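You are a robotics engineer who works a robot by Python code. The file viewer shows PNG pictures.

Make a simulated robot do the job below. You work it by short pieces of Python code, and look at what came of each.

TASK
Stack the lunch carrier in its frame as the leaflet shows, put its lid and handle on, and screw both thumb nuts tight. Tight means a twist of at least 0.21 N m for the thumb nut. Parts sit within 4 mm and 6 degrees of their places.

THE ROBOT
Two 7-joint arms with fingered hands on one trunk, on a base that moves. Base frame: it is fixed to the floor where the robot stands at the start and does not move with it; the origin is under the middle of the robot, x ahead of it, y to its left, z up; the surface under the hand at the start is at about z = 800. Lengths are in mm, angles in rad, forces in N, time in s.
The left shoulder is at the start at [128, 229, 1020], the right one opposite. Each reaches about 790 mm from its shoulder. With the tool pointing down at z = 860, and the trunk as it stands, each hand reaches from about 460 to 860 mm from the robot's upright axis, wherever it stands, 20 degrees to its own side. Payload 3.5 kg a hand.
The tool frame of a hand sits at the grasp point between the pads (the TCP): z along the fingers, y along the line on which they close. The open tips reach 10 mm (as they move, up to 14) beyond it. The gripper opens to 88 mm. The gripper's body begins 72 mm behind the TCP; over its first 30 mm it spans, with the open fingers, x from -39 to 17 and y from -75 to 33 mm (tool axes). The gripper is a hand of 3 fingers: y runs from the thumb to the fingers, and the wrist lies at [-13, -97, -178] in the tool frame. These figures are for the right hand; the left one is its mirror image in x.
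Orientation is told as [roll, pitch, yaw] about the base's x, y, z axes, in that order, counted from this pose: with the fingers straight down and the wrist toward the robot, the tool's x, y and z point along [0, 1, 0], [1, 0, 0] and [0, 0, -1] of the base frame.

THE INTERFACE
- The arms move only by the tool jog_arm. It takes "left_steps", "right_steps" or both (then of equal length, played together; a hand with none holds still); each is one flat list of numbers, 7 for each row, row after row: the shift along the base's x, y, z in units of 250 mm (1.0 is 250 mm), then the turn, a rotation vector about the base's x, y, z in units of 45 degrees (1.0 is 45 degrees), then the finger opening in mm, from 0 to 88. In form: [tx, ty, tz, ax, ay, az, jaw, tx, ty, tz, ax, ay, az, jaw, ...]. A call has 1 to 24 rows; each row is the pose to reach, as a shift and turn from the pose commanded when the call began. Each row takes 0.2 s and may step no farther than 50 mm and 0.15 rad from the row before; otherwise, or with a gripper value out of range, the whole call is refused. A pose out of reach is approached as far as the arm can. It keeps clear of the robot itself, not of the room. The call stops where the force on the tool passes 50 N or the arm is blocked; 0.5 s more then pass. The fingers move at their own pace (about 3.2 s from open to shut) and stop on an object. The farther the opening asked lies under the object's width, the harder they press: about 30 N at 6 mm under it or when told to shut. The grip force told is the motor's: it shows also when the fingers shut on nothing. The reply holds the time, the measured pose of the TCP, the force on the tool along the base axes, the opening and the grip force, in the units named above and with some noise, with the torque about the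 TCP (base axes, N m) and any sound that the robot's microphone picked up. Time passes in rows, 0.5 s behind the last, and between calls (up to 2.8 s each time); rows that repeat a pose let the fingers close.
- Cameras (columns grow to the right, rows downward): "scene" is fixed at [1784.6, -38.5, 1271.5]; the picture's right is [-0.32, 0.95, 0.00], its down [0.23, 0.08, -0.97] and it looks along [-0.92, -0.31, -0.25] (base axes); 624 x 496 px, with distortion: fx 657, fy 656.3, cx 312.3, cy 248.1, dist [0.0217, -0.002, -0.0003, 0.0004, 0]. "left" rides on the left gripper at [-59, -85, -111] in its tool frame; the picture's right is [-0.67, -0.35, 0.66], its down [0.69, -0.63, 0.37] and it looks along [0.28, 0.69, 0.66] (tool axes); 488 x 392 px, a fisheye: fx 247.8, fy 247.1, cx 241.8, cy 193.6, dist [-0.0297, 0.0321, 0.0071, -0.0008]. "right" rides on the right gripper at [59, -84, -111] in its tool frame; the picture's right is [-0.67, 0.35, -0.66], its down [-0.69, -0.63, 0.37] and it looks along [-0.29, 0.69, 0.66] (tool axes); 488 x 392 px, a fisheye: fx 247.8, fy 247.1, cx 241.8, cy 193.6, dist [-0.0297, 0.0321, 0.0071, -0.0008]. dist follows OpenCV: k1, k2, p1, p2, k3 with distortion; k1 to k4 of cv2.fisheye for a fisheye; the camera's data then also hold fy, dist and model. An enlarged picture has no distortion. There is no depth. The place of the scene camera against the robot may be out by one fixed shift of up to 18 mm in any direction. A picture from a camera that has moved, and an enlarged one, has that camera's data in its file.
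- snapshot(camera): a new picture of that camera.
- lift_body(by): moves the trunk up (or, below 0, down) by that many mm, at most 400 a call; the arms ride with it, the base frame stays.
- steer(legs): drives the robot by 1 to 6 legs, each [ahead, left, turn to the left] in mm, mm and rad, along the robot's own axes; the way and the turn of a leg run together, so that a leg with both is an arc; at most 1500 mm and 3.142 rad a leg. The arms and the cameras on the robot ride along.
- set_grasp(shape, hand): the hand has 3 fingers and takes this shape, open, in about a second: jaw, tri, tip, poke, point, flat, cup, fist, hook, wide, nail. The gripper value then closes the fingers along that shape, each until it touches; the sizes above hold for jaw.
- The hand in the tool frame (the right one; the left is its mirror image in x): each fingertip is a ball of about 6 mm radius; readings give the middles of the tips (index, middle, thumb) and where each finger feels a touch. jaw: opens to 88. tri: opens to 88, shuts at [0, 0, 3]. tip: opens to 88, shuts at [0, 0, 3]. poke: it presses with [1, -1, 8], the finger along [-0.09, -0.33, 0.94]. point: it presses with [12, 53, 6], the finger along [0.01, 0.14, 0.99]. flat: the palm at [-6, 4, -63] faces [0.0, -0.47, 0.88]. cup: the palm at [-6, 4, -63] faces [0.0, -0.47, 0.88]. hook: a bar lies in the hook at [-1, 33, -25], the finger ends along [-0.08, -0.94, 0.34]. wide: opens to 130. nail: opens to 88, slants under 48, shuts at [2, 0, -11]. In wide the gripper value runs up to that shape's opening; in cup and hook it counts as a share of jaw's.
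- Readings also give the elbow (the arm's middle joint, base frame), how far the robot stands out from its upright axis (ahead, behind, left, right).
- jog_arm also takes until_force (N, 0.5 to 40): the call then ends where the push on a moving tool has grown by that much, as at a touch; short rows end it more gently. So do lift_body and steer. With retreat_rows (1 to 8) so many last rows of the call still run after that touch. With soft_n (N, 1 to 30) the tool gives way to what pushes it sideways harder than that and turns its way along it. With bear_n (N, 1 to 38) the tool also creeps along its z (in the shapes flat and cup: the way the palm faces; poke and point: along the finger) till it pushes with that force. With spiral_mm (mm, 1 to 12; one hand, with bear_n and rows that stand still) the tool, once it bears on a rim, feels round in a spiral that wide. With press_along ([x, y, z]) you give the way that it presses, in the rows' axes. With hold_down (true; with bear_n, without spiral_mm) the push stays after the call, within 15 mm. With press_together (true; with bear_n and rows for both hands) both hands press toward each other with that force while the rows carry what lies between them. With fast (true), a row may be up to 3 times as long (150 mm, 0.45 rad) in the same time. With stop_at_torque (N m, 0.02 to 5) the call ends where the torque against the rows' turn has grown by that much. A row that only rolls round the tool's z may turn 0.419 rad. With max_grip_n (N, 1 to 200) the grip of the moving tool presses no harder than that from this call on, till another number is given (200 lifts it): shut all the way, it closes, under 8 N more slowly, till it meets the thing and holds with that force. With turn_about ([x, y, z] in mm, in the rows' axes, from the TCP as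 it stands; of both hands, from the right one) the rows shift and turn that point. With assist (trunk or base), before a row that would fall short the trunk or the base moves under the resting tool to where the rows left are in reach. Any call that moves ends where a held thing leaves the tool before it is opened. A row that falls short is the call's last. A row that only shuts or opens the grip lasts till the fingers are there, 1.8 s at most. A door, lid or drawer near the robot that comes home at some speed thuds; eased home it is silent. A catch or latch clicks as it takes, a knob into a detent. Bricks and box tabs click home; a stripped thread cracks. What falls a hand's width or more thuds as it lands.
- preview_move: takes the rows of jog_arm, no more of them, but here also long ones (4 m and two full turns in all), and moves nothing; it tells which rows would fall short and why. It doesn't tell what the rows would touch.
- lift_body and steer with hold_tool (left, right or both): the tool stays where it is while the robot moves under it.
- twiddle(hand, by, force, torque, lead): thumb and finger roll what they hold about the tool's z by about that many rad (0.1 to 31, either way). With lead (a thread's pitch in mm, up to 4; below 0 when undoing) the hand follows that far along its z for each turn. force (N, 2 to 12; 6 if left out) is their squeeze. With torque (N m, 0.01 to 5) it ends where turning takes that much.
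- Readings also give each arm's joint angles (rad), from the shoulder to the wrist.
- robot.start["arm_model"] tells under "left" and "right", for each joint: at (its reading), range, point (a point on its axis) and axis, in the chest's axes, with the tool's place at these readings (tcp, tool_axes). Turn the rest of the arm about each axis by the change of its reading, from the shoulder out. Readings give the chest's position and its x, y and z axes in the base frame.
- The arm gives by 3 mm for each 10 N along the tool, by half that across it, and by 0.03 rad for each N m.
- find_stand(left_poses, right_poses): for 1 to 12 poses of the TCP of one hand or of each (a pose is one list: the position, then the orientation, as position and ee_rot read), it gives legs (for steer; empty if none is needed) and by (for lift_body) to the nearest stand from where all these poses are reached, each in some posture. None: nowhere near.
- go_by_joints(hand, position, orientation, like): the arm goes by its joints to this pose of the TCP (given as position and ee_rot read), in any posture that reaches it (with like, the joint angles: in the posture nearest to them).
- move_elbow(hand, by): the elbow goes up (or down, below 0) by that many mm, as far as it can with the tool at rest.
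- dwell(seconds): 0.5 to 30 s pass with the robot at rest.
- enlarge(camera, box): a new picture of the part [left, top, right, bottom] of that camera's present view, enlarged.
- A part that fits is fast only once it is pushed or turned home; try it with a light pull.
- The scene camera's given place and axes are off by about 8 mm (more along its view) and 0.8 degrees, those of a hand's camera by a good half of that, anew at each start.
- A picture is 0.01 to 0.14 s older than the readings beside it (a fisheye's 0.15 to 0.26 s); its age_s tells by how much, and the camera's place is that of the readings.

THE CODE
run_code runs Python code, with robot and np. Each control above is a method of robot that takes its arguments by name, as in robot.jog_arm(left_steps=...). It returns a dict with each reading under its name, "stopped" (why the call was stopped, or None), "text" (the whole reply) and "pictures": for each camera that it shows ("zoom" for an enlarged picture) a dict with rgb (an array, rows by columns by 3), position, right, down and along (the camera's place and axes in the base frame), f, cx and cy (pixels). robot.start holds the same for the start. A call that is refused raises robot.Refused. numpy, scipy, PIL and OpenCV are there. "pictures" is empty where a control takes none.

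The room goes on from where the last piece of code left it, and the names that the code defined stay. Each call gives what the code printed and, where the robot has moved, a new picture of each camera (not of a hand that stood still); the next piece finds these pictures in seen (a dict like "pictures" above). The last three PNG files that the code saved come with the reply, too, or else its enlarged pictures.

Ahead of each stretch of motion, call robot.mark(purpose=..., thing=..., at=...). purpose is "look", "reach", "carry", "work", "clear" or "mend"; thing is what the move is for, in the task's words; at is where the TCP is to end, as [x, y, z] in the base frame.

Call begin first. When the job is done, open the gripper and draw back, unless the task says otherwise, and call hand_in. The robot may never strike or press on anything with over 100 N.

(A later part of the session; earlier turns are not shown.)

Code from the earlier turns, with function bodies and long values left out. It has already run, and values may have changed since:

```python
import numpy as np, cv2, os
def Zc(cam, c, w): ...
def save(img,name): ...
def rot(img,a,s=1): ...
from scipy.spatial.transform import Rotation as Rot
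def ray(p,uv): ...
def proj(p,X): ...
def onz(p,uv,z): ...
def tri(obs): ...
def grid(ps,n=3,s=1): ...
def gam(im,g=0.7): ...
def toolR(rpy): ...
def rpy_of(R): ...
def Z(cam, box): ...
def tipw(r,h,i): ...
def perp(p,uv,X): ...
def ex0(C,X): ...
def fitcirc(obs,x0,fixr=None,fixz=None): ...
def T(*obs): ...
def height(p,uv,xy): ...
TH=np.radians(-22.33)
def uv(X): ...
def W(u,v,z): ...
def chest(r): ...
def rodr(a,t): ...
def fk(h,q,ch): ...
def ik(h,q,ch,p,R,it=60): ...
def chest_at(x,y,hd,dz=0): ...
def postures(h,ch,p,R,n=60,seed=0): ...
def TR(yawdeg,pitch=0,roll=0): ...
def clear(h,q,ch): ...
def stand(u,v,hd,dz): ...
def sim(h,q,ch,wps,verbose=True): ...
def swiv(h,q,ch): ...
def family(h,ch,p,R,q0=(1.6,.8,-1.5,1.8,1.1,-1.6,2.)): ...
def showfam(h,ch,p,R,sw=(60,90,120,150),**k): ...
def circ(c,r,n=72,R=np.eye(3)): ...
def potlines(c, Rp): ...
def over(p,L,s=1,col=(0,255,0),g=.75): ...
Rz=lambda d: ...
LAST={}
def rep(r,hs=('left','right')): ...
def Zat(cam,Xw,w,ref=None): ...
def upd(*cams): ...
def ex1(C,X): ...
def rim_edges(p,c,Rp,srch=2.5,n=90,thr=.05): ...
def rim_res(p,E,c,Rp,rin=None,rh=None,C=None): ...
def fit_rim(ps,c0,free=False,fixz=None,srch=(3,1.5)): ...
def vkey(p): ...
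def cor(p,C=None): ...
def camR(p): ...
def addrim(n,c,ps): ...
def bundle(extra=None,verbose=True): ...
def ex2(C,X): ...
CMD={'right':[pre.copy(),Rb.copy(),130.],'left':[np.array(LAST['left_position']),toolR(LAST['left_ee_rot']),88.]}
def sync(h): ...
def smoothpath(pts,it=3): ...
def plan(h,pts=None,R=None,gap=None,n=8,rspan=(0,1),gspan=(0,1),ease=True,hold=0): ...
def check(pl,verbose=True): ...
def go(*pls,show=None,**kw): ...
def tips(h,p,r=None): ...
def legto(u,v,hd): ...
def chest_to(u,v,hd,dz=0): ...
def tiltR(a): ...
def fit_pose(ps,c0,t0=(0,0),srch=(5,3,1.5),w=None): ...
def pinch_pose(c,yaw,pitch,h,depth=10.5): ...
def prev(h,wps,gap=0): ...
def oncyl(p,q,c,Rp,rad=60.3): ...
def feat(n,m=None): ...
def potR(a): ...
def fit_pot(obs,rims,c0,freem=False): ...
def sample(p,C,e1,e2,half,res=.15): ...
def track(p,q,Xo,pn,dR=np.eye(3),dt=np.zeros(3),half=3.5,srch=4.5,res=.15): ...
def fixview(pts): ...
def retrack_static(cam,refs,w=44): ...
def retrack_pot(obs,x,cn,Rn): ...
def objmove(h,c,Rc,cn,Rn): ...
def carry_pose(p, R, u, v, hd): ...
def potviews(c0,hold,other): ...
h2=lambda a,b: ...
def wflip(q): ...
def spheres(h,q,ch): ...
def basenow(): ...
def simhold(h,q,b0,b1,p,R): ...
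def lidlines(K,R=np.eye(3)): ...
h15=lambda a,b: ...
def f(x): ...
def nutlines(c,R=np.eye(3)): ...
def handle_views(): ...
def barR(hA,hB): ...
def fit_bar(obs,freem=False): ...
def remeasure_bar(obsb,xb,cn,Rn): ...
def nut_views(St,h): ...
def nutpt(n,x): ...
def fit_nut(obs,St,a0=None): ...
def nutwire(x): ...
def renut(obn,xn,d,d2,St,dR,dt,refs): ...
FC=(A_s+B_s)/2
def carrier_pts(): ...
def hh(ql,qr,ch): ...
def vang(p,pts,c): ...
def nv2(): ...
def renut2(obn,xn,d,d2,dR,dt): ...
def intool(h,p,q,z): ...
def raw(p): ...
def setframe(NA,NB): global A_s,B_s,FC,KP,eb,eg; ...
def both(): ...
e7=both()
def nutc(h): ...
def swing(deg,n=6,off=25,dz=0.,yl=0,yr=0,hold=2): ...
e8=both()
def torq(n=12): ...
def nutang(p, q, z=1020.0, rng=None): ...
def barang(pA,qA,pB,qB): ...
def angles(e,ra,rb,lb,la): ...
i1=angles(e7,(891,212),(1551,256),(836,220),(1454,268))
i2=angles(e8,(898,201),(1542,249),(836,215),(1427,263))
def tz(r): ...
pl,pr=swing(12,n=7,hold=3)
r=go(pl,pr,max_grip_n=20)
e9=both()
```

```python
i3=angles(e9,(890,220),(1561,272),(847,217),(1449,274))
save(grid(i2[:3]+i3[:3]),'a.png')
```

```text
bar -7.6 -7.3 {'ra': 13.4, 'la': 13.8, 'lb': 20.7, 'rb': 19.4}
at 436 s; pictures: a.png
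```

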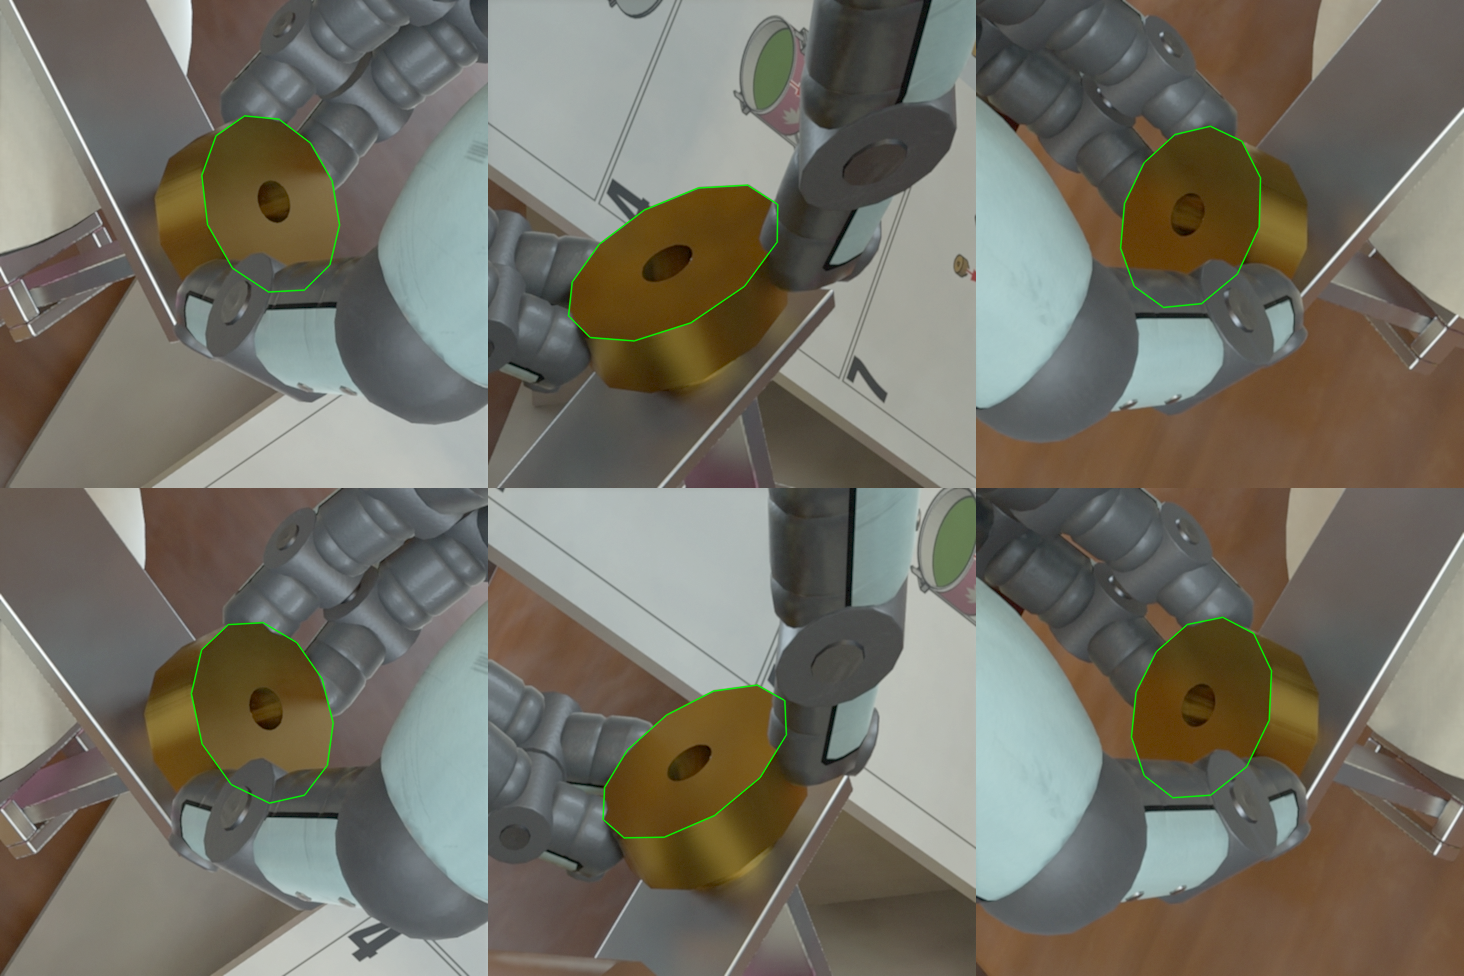

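```python
def turn(h,deg,n,stop=None,hold=2,**kw):
    pl=plan(h,R=Rot.from_rotvec([0,0,np.radians(deg)]).as_matrix()@CMD[h][1],n=n,hold=hold)
    off=CMD[h][1]@np.array([0.4,-2.4,0])
    for row in pl['rows']: row[:3]=(off-Rot.from_rotvec(row[3:6]*np.pi/4).apply(off))/250
    pl['end'][0]=CMD[h][0]+pl['rows'][-1,:3]*250
    return pl
pl=turn('left',-42,10); check(pl)
robot.mark(purpose='work',thing='left thumb nut, tighten',at=pl['end'][0].tolist())
r=go(pl,stop_at_torque=0.18,show=('left','right')); print(tz(r))
upd(); e10=both()
```

```text
left step 0.2 0.093 clear [159   5] err 0.000 [ 1.55  0.77 -1.17  1.54  2.11 -1.2  -0.01] | every row is in reach
t 438.7 stopped stopped in row 9 (left hand): the torque grew by the amount asked; the commanded pose is now the measured one base [55.2, -44.9, -0.258] chest [65.0, -49.1, 1162.4]
left uvz [ 586.5   53.7 1018.1] rpy [  0.11   0.   -64.53] F [ 3.   1.8 -0.1] T [-0.05 -0.06  0.24] gap 16.9 20.0 q [ 1.56  0.8  -1.19  1.59  2.   -1.15  0.14] elb [ 368.  367. 1179.] clr (161, 7)
right uvz [ 571.5  -84.4 1017.5] rpy [-0.06  0.34  6.17] F [-2.8 -1.6  0.7] T [-0.   -0.02  0.23] gap 18.3 20.5 q [ 1.5   1.04 -1.18  2.12  1.57 -1.79  2.  ] elb [ 430. -392. 1198.] clr (65, 8)
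{'left_touch': [[-6.9, 10.0, 3.5], [7.4, 9.3, 4.6], [-0.1, -14.5, 1.4]], 'right_touch': [[7.7, 11.1, 3.3], [-3.9, 9.8, 3.7], [2.5, -14.5, 2.1]], "left joints allow a turn about the tool's z of": [1.396, -2.618], 'stopped in row 9 (left hand)': 'the torque grew by the amount asked; the commanded pose is now the measured one'}
{'left': 0.247, 'right': 0.226}
tips [[-7.4, 13.0, 2.8], [9.1, 12.8, 3.3], [-0.5, -17.3, 2.6]] [[8.1, 14.6, 3.4], [-6.7, 13.1, 3.1], [1.4, -19.0, 1.9]]
at 439 s; pictures: scene, left, a.png, b.png
```

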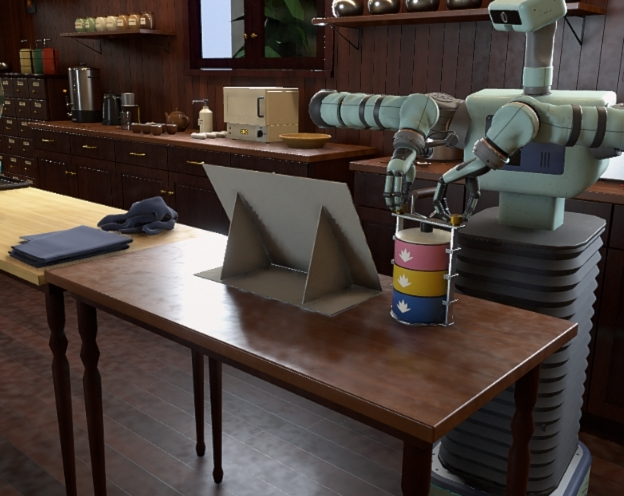

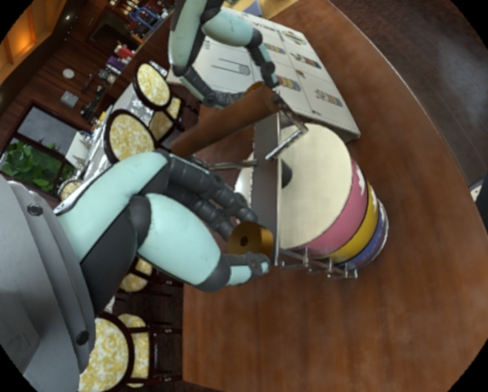

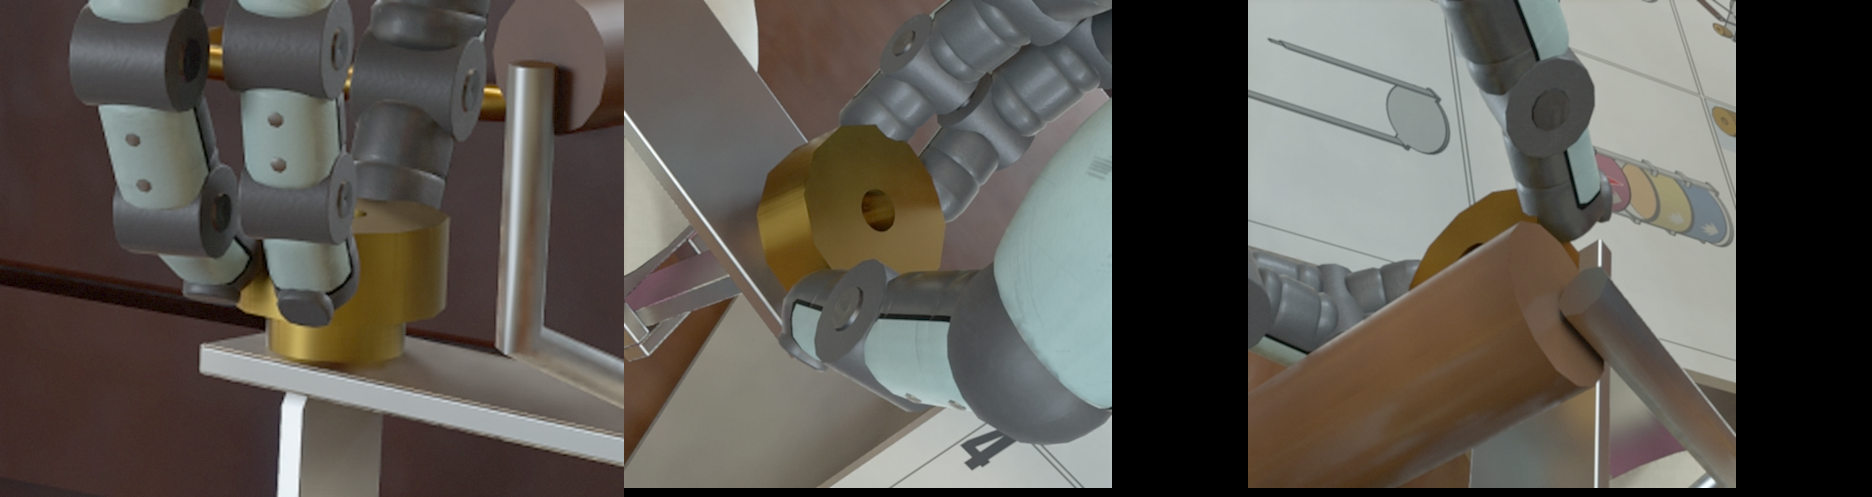

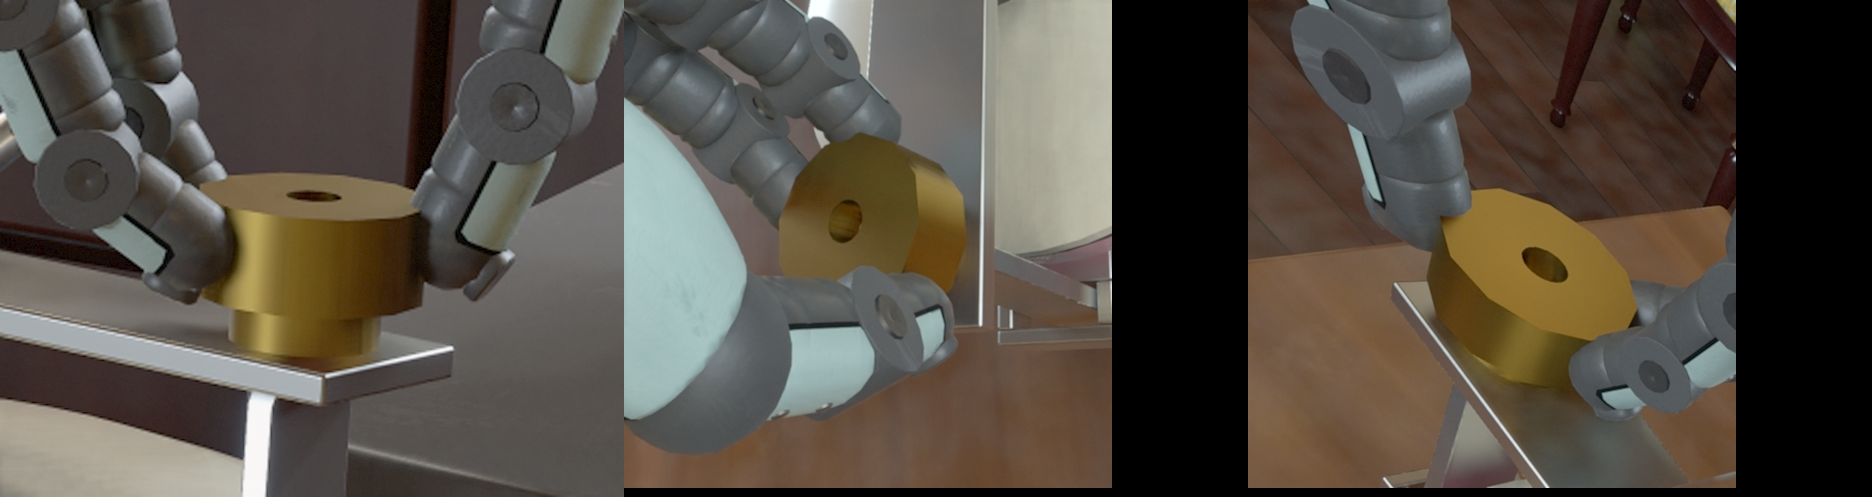

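```python
sync('right')
pr=turn('right',-36,10); check(pr)
q,e=ik('right',np.array(LAST['right_joint angles']),chest(LAST),pr['end'][0],pr['end'][1],100); print(hh(np.array(LAST['left_joint angles']),q,chest(LAST)))
assert hh(np.array(LAST['left_joint angles']),q,chest(LAST))[0]>30 and clear('right',q,chest(LAST))[0]>25
robot.mark(purpose='work',thing='right thumb nut, tighten',at=pr['end'][0].tolist())
r=go(pr,stop_at_torque=0.17,show=('left','right')); print(tz(r))
upd(); e11=both()
zz=Zat('scene',FC+[0,0,15],110); save(gam(grid([zz]),.6),'c.png')
```

```text
right step 0.2 0.079 clear [46  7] err 0.000 [ 1.76  0.9  -1.45  1.98  1.91 -2.13  2.82] | every row is in reach
(41, array([ 590.,   46., 1098.]), array([ 523.,   10., 1135.]))
t 441.6 stopped None base [55.2, -44.9, -0.258] chest [64.3, -49.5, 1162.4]
left uvz [ 586.9   53.8 1018.2] rpy [  0.06  -0.06 -64.47] F [3.9 2.8 0.6] T [ 0.02 -0.06  0.26] gap 16.2 20.2 q [ 1.56  0.8  -1.19  1.59  2.   -1.15  0.14] elb [ 368.  367. 1179.] clr (161, 7)
right uvz [ 569.6  -86.  1017.8] rpy [  0.06   0.11 -29.87] F [-6.1 -7.9  0.3] T [-0.02 -0.05  0.31] gap 16.6 20.8 q [ 1.79  0.9  -1.47  1.99  1.92 -2.12  2.83] elb [ 448. -332. 1249.] clr (49, 8)
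{'left_mean force': [4.88, 0.98, 0.12], 'left_touch': [[-4.7, 9.5, 2.8], [5.5, 11.1, 4.3], [1.9, -15.6, 2.0]], 'right_mean force': [-7.47, -5.33, 0.21], 'right_touch': [[5.8, 12.0, 3.8], [-4.3, 7.6, 2.1], [-0.9, -13.3, 2.1]], "right joints allow a turn about the tool's z of": [0.873, -2.967]}
{'left': 0.27, 'right': 0.288}
tips [[-7.0, 13.0, 3.1], [7.1, 13.1, 4.1], [2.3, -19.9, 1.6]] [[6.5, 16.3, 3.8], [-7.8, 9.3, 1.5], [-2.3, -15.9, 2.4]]
at 442 s; pictures: scene, right, a.png, b.png, c.png
```

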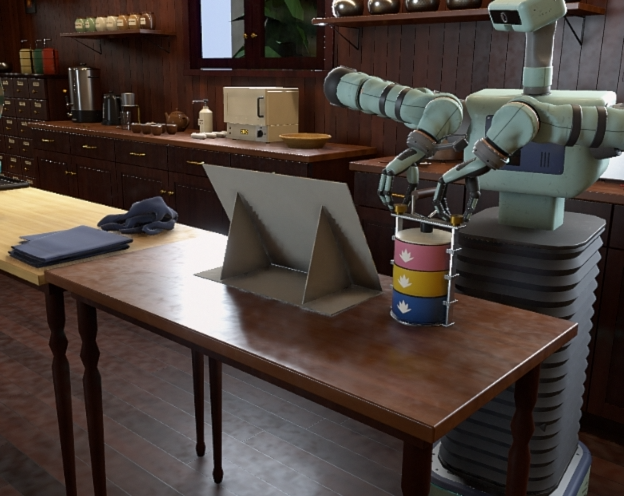

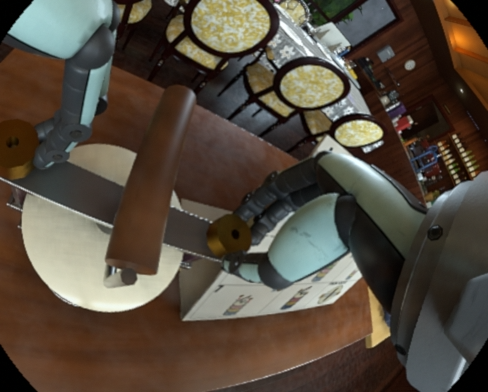

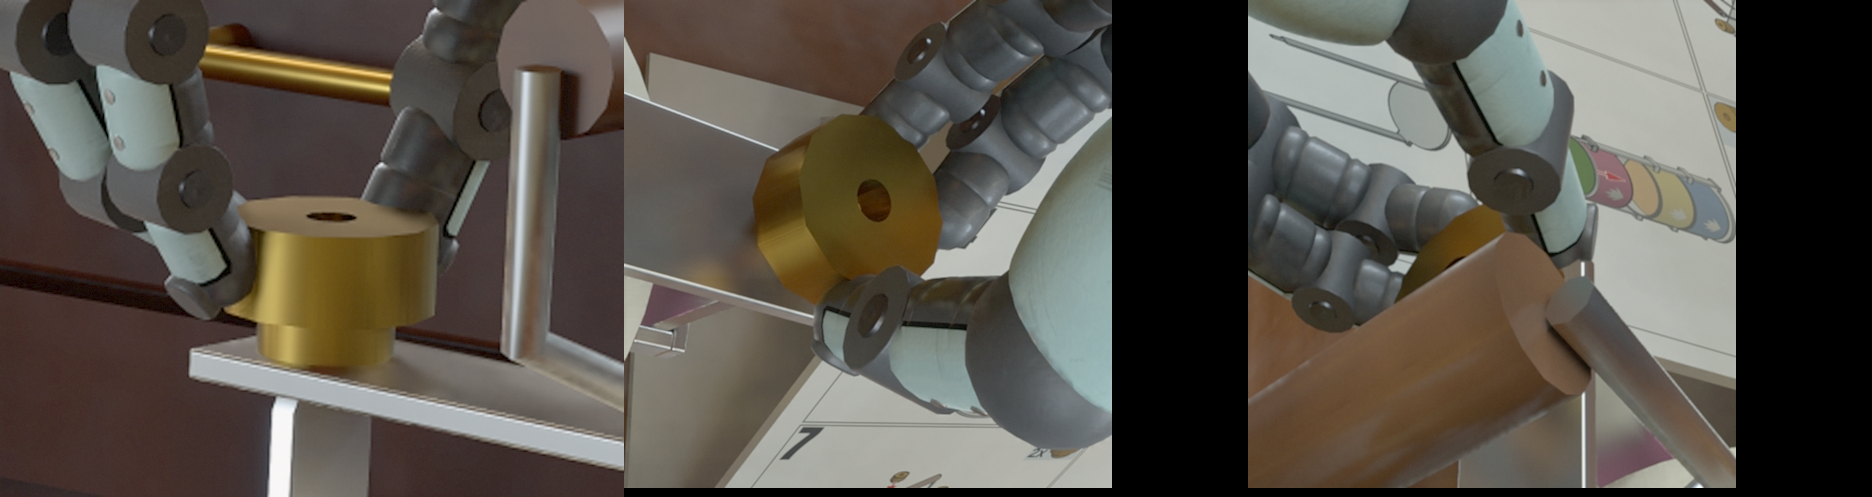

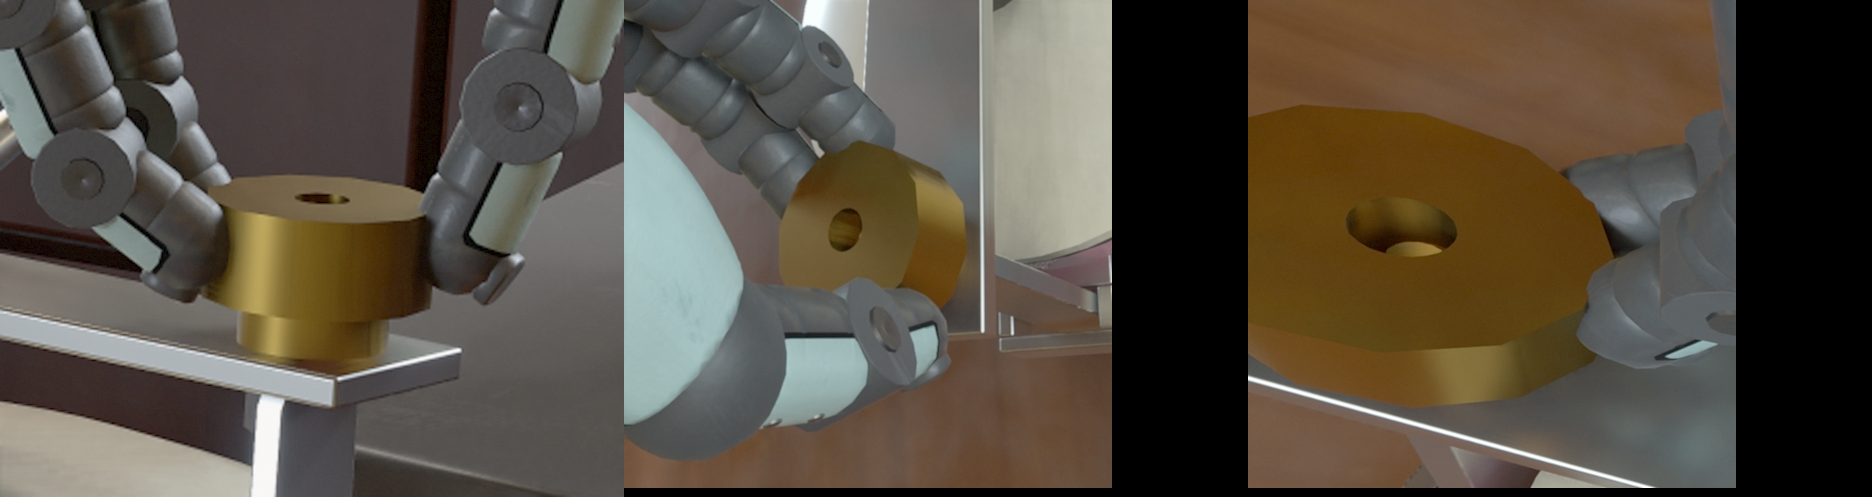

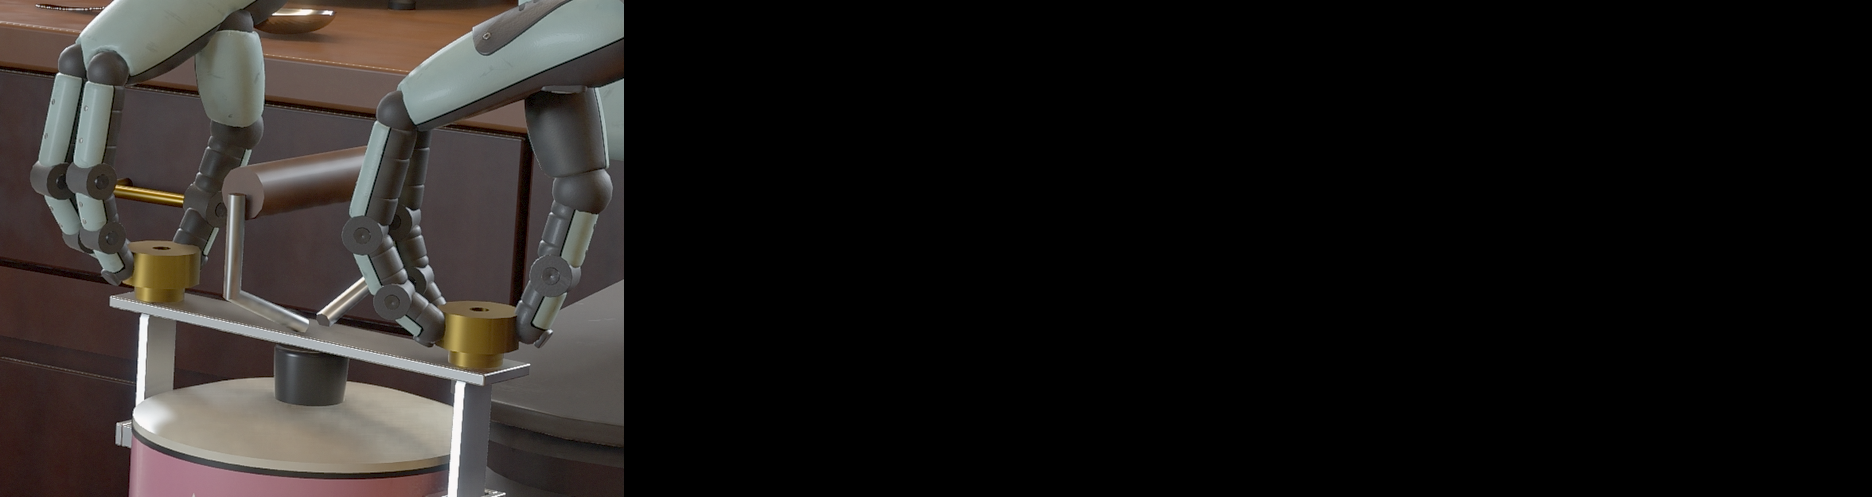

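```python
nr=intool('right',e11['ra'],(874-624,201),1020.0); nl=intool('left',e11['lb'],(845-624,230),1020.0); print(nr,nl)
for h,n in(('right',nr),('left',nl)):
    print(h,'twist about the nut axis',round(LAST[h+'_ft_torque'][2]+np.cross(-toolR(LAST[h+'_ee_rot'])@n/1000,LAST[h+'_mean force'])[2],3))
def ang2(e,ra,rb,lb):
    ra=(ra[0]-624,ra[1]); rb=(rb[0]-1248,rb[1]); lb=(lb[0]-624,lb[1]); b=barang(e['ra'],ra,e['rb'],rb); ims=[];o={}
    for k,q in(('ra',ra),('lb',lb),('rb',rb)):
        a,w=nutang(e[k],q); o[k]=round(float((a-b)%30),1); ims.append(over(e[k],[w],g=.6))
    print('bar %.1f'%b,o); return ims
i4=ang2(e10,(878,210),(1545,264),(846,221)); i5=ang2(e11,(874,201),(1401,226),(845,230))
zs=Zat('scene',FC+[0,0,-150],110)
save(grid(i4+i5),'a.png'); save(gam(zs['rgb'],.6),'b.png')
```

```text
[ 5.5 -1.9 -2.7] [ 0.2 -4.2 -1.5]
right twist about the nut axis 0.291
left twist about the nut axis 0.281
bar -7.1 {'ra': 13.9, 'lb': 23.3, 'rb': 22.8}
bar -5.9 {'ra': 1.9, 'lb': 21.0, 'rb': 23.5}
at 442 s; pictures: a.png, b.png
```

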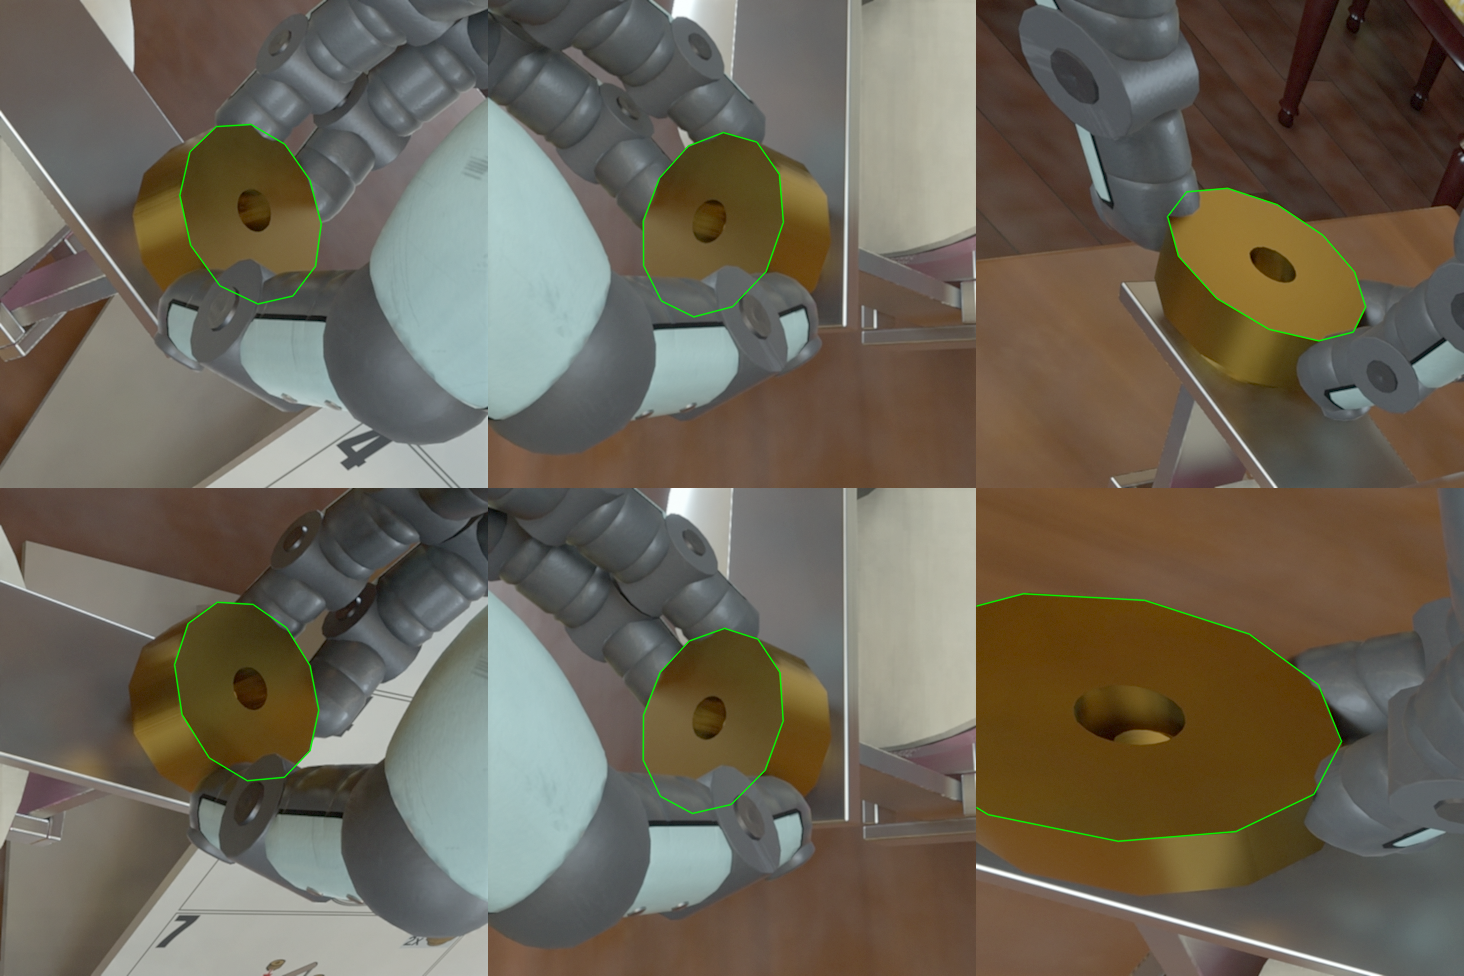

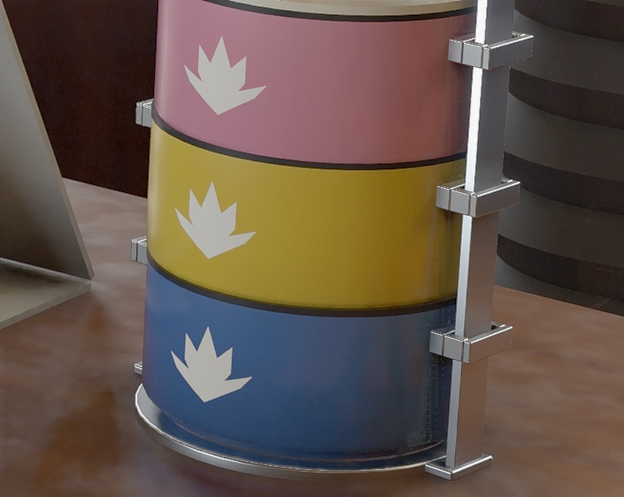

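```python
def avg(n=5,nl=nl,nr=nr):
    o=[]
    for i in range(n):
        r=robot.dwell(seconds=0.5)
        o.append([r[h+'_ft_torque'][2]+np.cross(-toolR(r[h+'_ee_rot'])@k/1000,r[h+'_mean force'])[2] for h,k in(('left',nl),('right',nr))])
    rep(r); o=np.array(o); print(o.T.round(3),'mean',o.mean(0).round(3)); return o
o1=avg(5); print(LAST['left_fingertips'],LAST['right_fingertips'])
```

```text
t 444.2 stopped None base [55.2, -44.9, -0.258] chest [63.2, -49.1, 1163.5]
left uvz [ 586.3   53.5 1018.8] rpy [  0.11   0.06 -64.82] F [-0.   4.5  0.4] T [-0.01 -0.04  0.07] gap 16.9 19.7 q [ 1.56  0.8  -1.19  1.59  2.01 -1.16  0.13] elb [ 369.  366. 1182.] clr (162, 8)
right uvz [ 569.7  -86.1 1018.1] rpy [ -0.06   0.23 -30.32] F [-2.9 -7.9 -1.1] T [-0.02 -0.08  0.05] gap 15.7 19.7 q [ 1.79  0.9  -1.48  1.99  1.92 -2.12  2.84] elb [ 446. -328. 1248.] clr (50, 9)
{'left_mean force': [2.16, 4.87, -0.13], 'left_touch': [[-3.8, 8.2, 2.5], [5.6, 10.3, 3.9], [3.6, -17.2, 1.8]], 'right_mean force': [-6.41, -7.25, 0.78], 'right_touch': [[7.0, 14.0, 3.9], None, [5.2, -10.1, 1.1]]}
[[ 0.31   0.19   0.114  0.08   0.079]
 [ 0.306  0.103  0.063 -0.06   0.042]] mean [0.155 0.091]
[[-5.1, 9.9, 1.5], [5.5, 12.5, 4.3], [3.2, -20.3, 2.8]] [[6.0, 17.3, 4.2], [-7.5, 3.3, -0.8], [3.2, -12.8, 0.7]]
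at 444 s; pictures: scene
```

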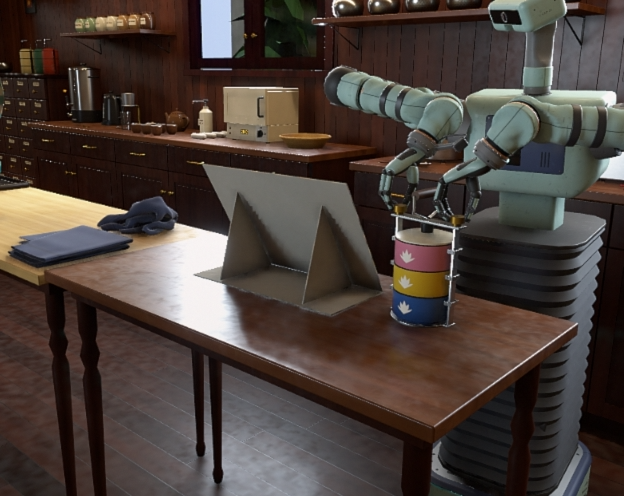

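```python
upd(); e12=both()
zs2=Zat('scene',FC+[0,0,-150],110); zz2=Zat('scene',FC+[0,0,15],110); save(gam(grid([zs,zs2,zz2]),.6),'c.png')
```

```text
tips [[-5.1, 9.9, 1.5], [5.5, 12.5, 4.3], [3.2, -20.3, 2.8]] [[6.0, 17.3, 4.2], [-7.5, 3.3, -0.8], [3.2, -12.8, 0.7]]
at 444 s; pictures: a.png, b.png, c.png
```

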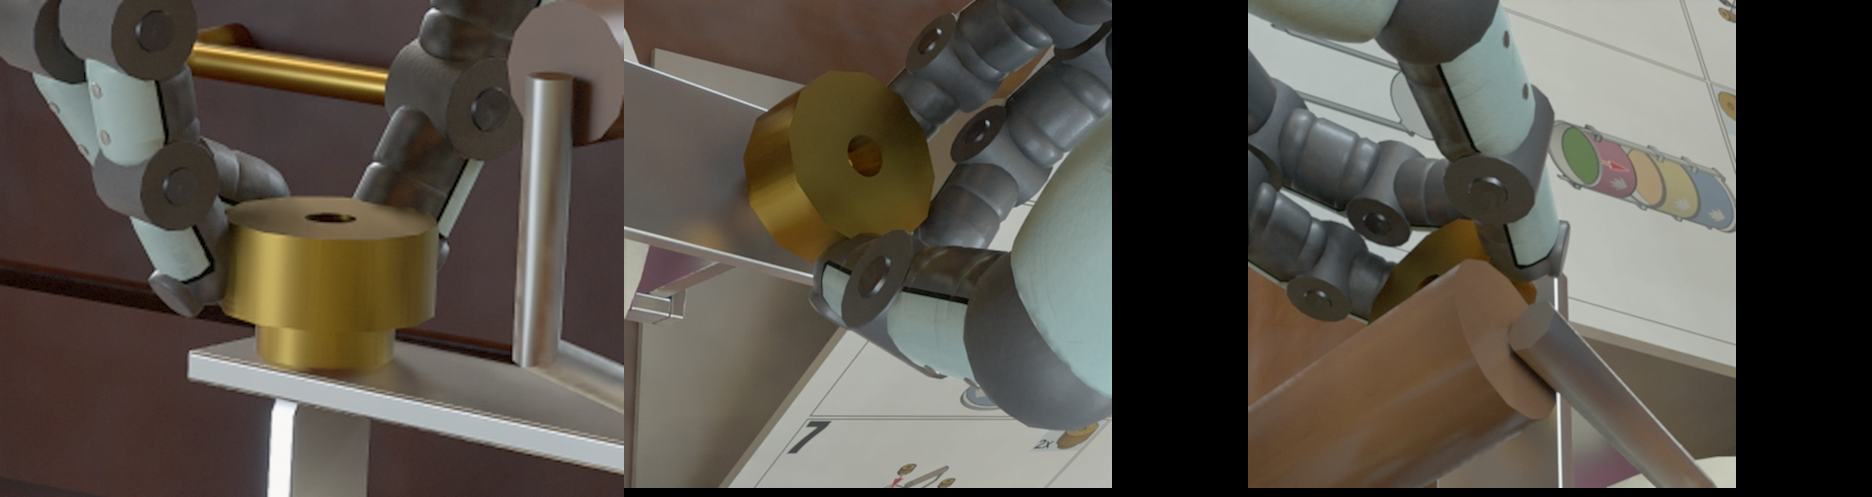

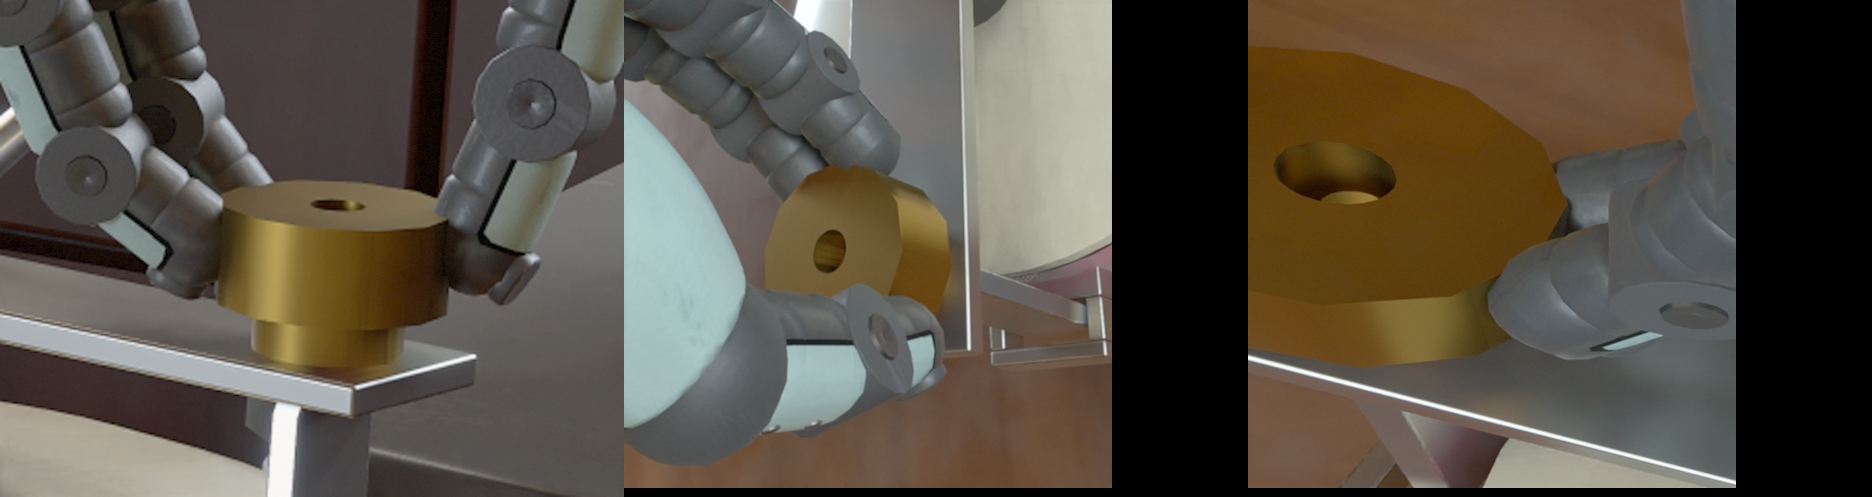

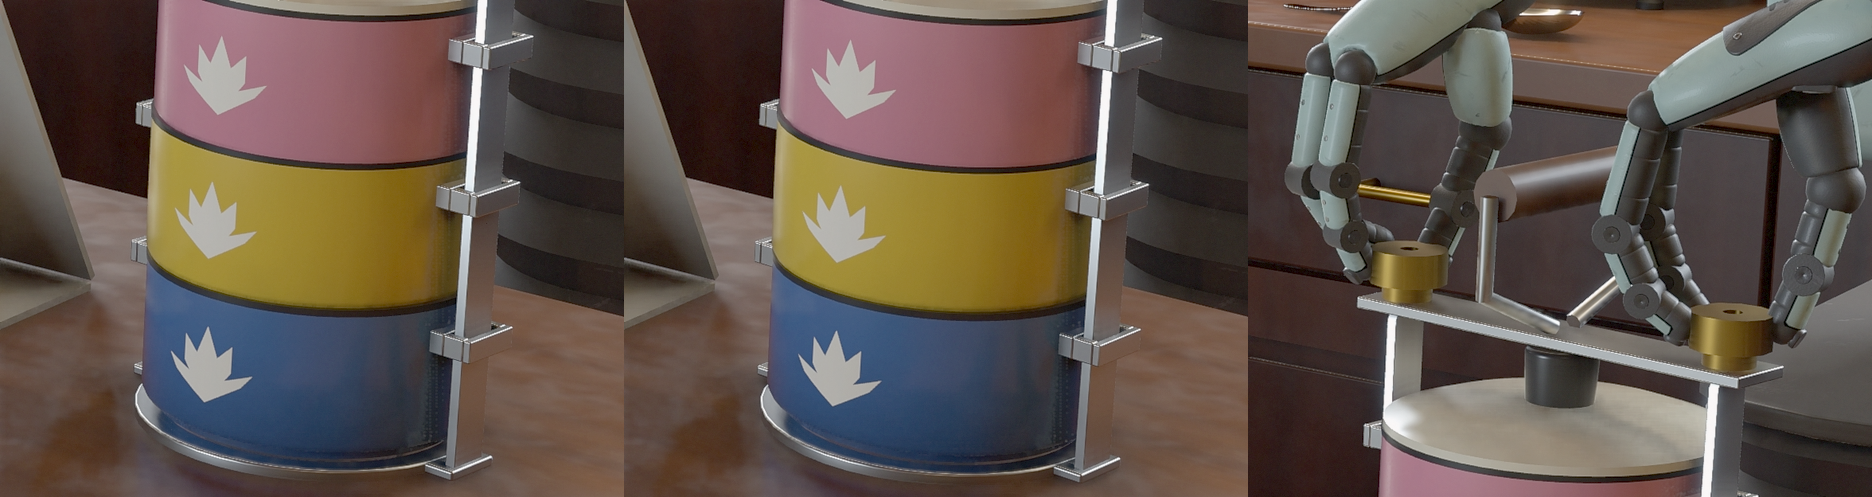

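```python
i6=ang2(e12,(865,156),(1335,173),(830,251))
nr=intool('right',e12['ra'],(865-624,156),1020.0); nl=intool('left',e12['lb'],(830-624,251),1020.0); print(nr,nl)
cA=np.array(LAST['right_position'])+toolR(LAST['right_ee_rot'])@nr; cB=np.array(LAST['left_position'])+toolR(LAST['left_ee_rot'])@nl
print(uv(cA),uv(cB),np.linalg.norm((cA-cB)[:2]))
# bar edge direction in the same picture as the nut
def edge(p,q1,q2):
    d=uv(onz(cor(p),np.array(q1,float),1002.)-onz(cor(p),np.array(q2,float),1002.)); return (np.degrees(np.arctan2(d[1],d[0]))%180)-90
print('bar edge',edge(e10['ra'],(0,111),(160,318)),edge(e11['ra'],(0,93),(152,150)),edge(e12['ra'],(0,59),(144,111)))
print('nut',nutang(e10['ra'],(254,210))[0],nutang(e11['ra'],(250,201))[0],nutang(e12['ra'],(241,156))[0])
save(grid(i5+i6),'a.png')
```

```text
bar -4.4 {'ra': 1.0, 'lb': 21.6, 'rb': 23.0}
[10.9  3.  -1.5] [ 4.8 -4.7 -1.3]
[ 577.832  -78.199 1019.577] [ 588.689   59.782 1020.114] 138.4069985497866
bar edge -6.603616802321326 -6.325546124143443 -5.148545553359469
nut 6.762921600972395 26.050863920749755 26.601013730682926
at 444 s; pictures: a.png
```

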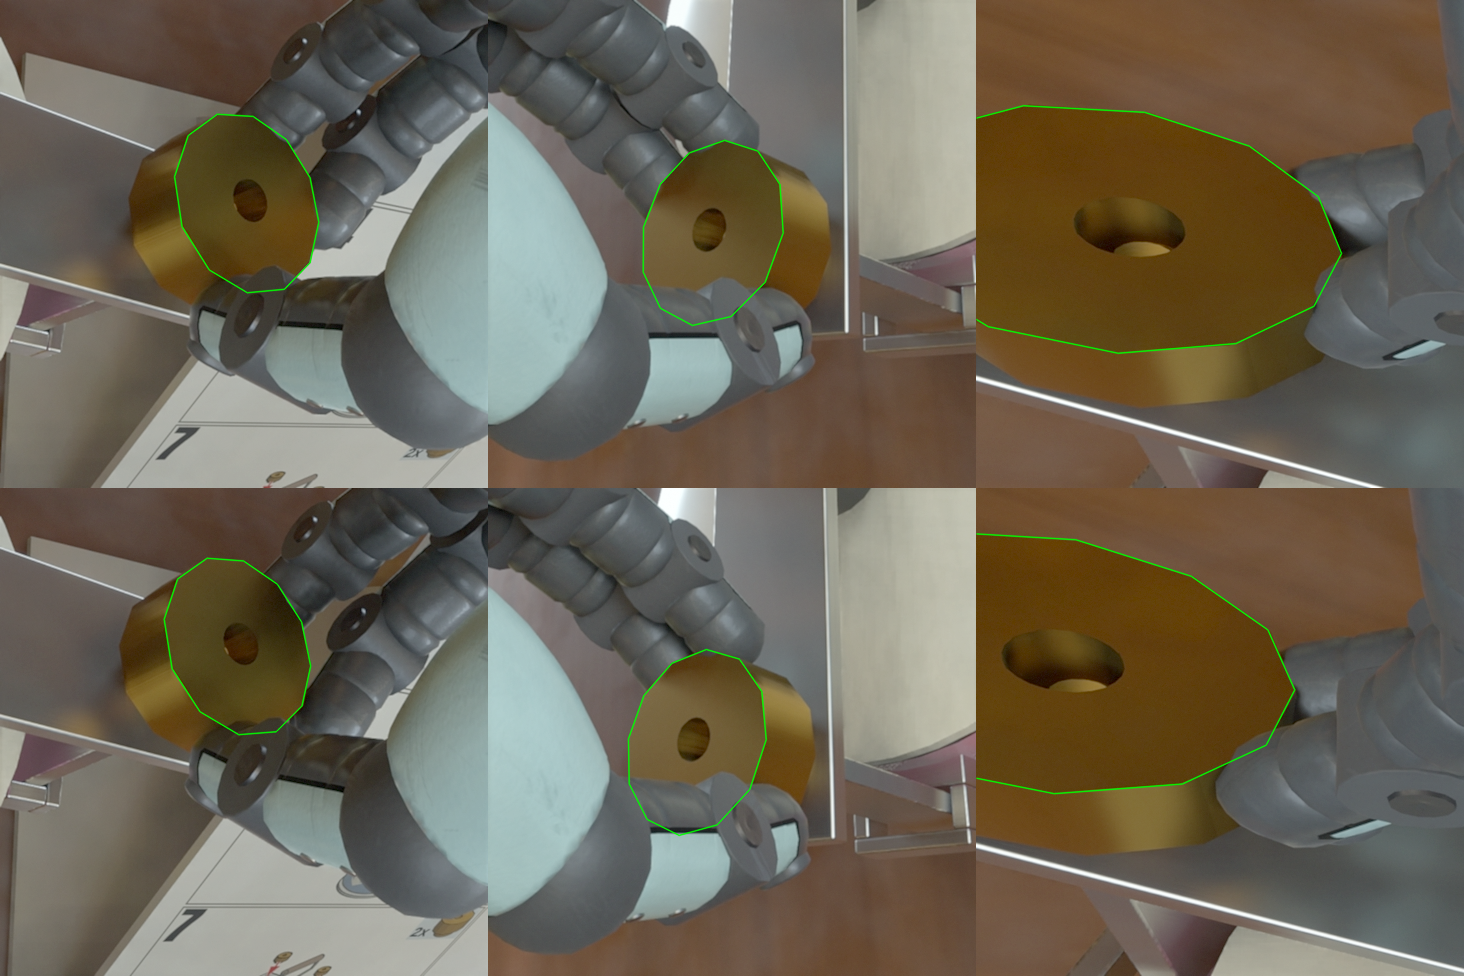

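```python
for h in('left','right'): CMD[h][2]=38
RL=TR(-40); RR=TR(8)
PL=W(587.5,57.5,1017.8)-RL@np.array([0.3,-2,0]); PR=W(576.5,-78.5,1017.8)-RR@np.array([-0.5,-1.5,0])
robot.mark(purpose='mend',thing='right thumb nut, new grip after the fingers slid',at=PR.tolist())
r=go(plan('left',n=1),plan('right',n=1))
assert r['left_finger_gap']>33 and r['right_finger_gap']>33 and 'left_touch' not in r and 'right_touch' not in r
sync('left'); sync('right')
pl=plan('left',[PL],R=RL,gap=42,n=9,hold=2,rspan=(.2,1)); pr=plan('right',[PR],R=RR,gap=42,n=9,hold=2)
# the shift first, the turn flowing on from it
for p in(pl,pr):
    s=np.clip(np.linalg.norm(p['rows'][:,:3],axis=1)/np.linalg.norm(p['rows'][-1,:3])*2,0,1); p['rows'][:,:3]=s[:,None]*p['rows'][-1,:3]
check(pl); check(pr)
r=go(pl,pr)
setframe(nutc('right'),nutc('left'))
upd(); e13=both()
```

```text
t 446.4 stopped None base [55.2, -44.9, -0.258] chest [64.3, -48.7, 1164.3]
left uvz [ 586.4   53.2 1018.6] rpy [  0.11  -0.06 -64.93] F [ 0.4 -0.7 -0.2] T [-0.02  0.01 -0.03] gap 38.8 0.1 q [ 1.56  0.8  -1.19  1.59  2.01 -1.16  0.13] elb [ 369.  368. 1184.] clr (161, 8)
right uvz [ 570.3  -84.9 1017.2] rpy [  0.06   0.29 -30.27] F [-0.6 -0.7  0. ] T [0.   0.02 0.01] gap 38.2 0.0 q [ 1.79  0.89 -1.48  1.99  1.92 -2.12  2.84] elb [ 448. -329. 1248.] clr (51, 10)
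{'left_mean force': [-0.03, 0.66, 0.18], 'right_mean force': [-1.78, -1.45, -0.07], "left joints allow a turn about the tool's z of": [1.396, -1.047], "right joints allow a turn about the tool's z of": [0.873, -2.967]}
left step 1.1 0.076 clear [160   6] err 0.000 [ 1.65  0.83 -1.33  1.72  1.67 -1.09  0.8 ] | every row is in reach
right step 2.9 0.094 clear [47  6] err 0.000 [ 1.49  1.03 -1.17  2.07  1.53 -1.75  1.92] | every row is in reach
t 448.6 stopped None base [55.2, -44.9, -0.258] chest [64.4, -49.0, 1163.8]
left uvz [ 587.3   55.8 1016.9] rpy [  0.     0.06 -39.78] F [-0.3  0.1  0.5] T [-0.03  0.02  0.01] gap 40.3 0.1 q [ 1.65  0.84 -1.32  1.74  1.66 -1.1   0.82] elb [ 365.  373. 1208.] clr (171, 10)
right uvz [ 578.3  -78.9 1017.6] rpy [-0.11  0.11  8.06] F [-0.   0.5  0.2] T [ 0.02 -0.    0.01] gap 40.3 0.1 q [ 1.5   1.03 -1.16  2.08  1.55 -1.77  1.94] elb [ 433. -389. 1194.] clr (68, 11)
{'left_mean force': [0.08, -0.28, -0.06], 'right_mean force': [0.0, 0.25, 0.01], "left joints allow a turn about the tool's z of": [1.745, -1.571], "right joints allow a turn about the tool's z of": [1.571, -2.443]}
A [ 576.1  -78.9 1014.4] B [ 585.8   57.5 1014.6] span 136.7 heading -4.1 moved 25.5
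tips [[-8.3, 24.8, 3.7], [6.8, 26.6, 4.2], [0.2, -26.5, 1.8]] [[6.8, 26.7, 3.2], [-6.2, 26.3, 3.7], [0.0, -26.3, 3.5]]
at 449 s; pictures: scene, right, left, a.png, b.png
```

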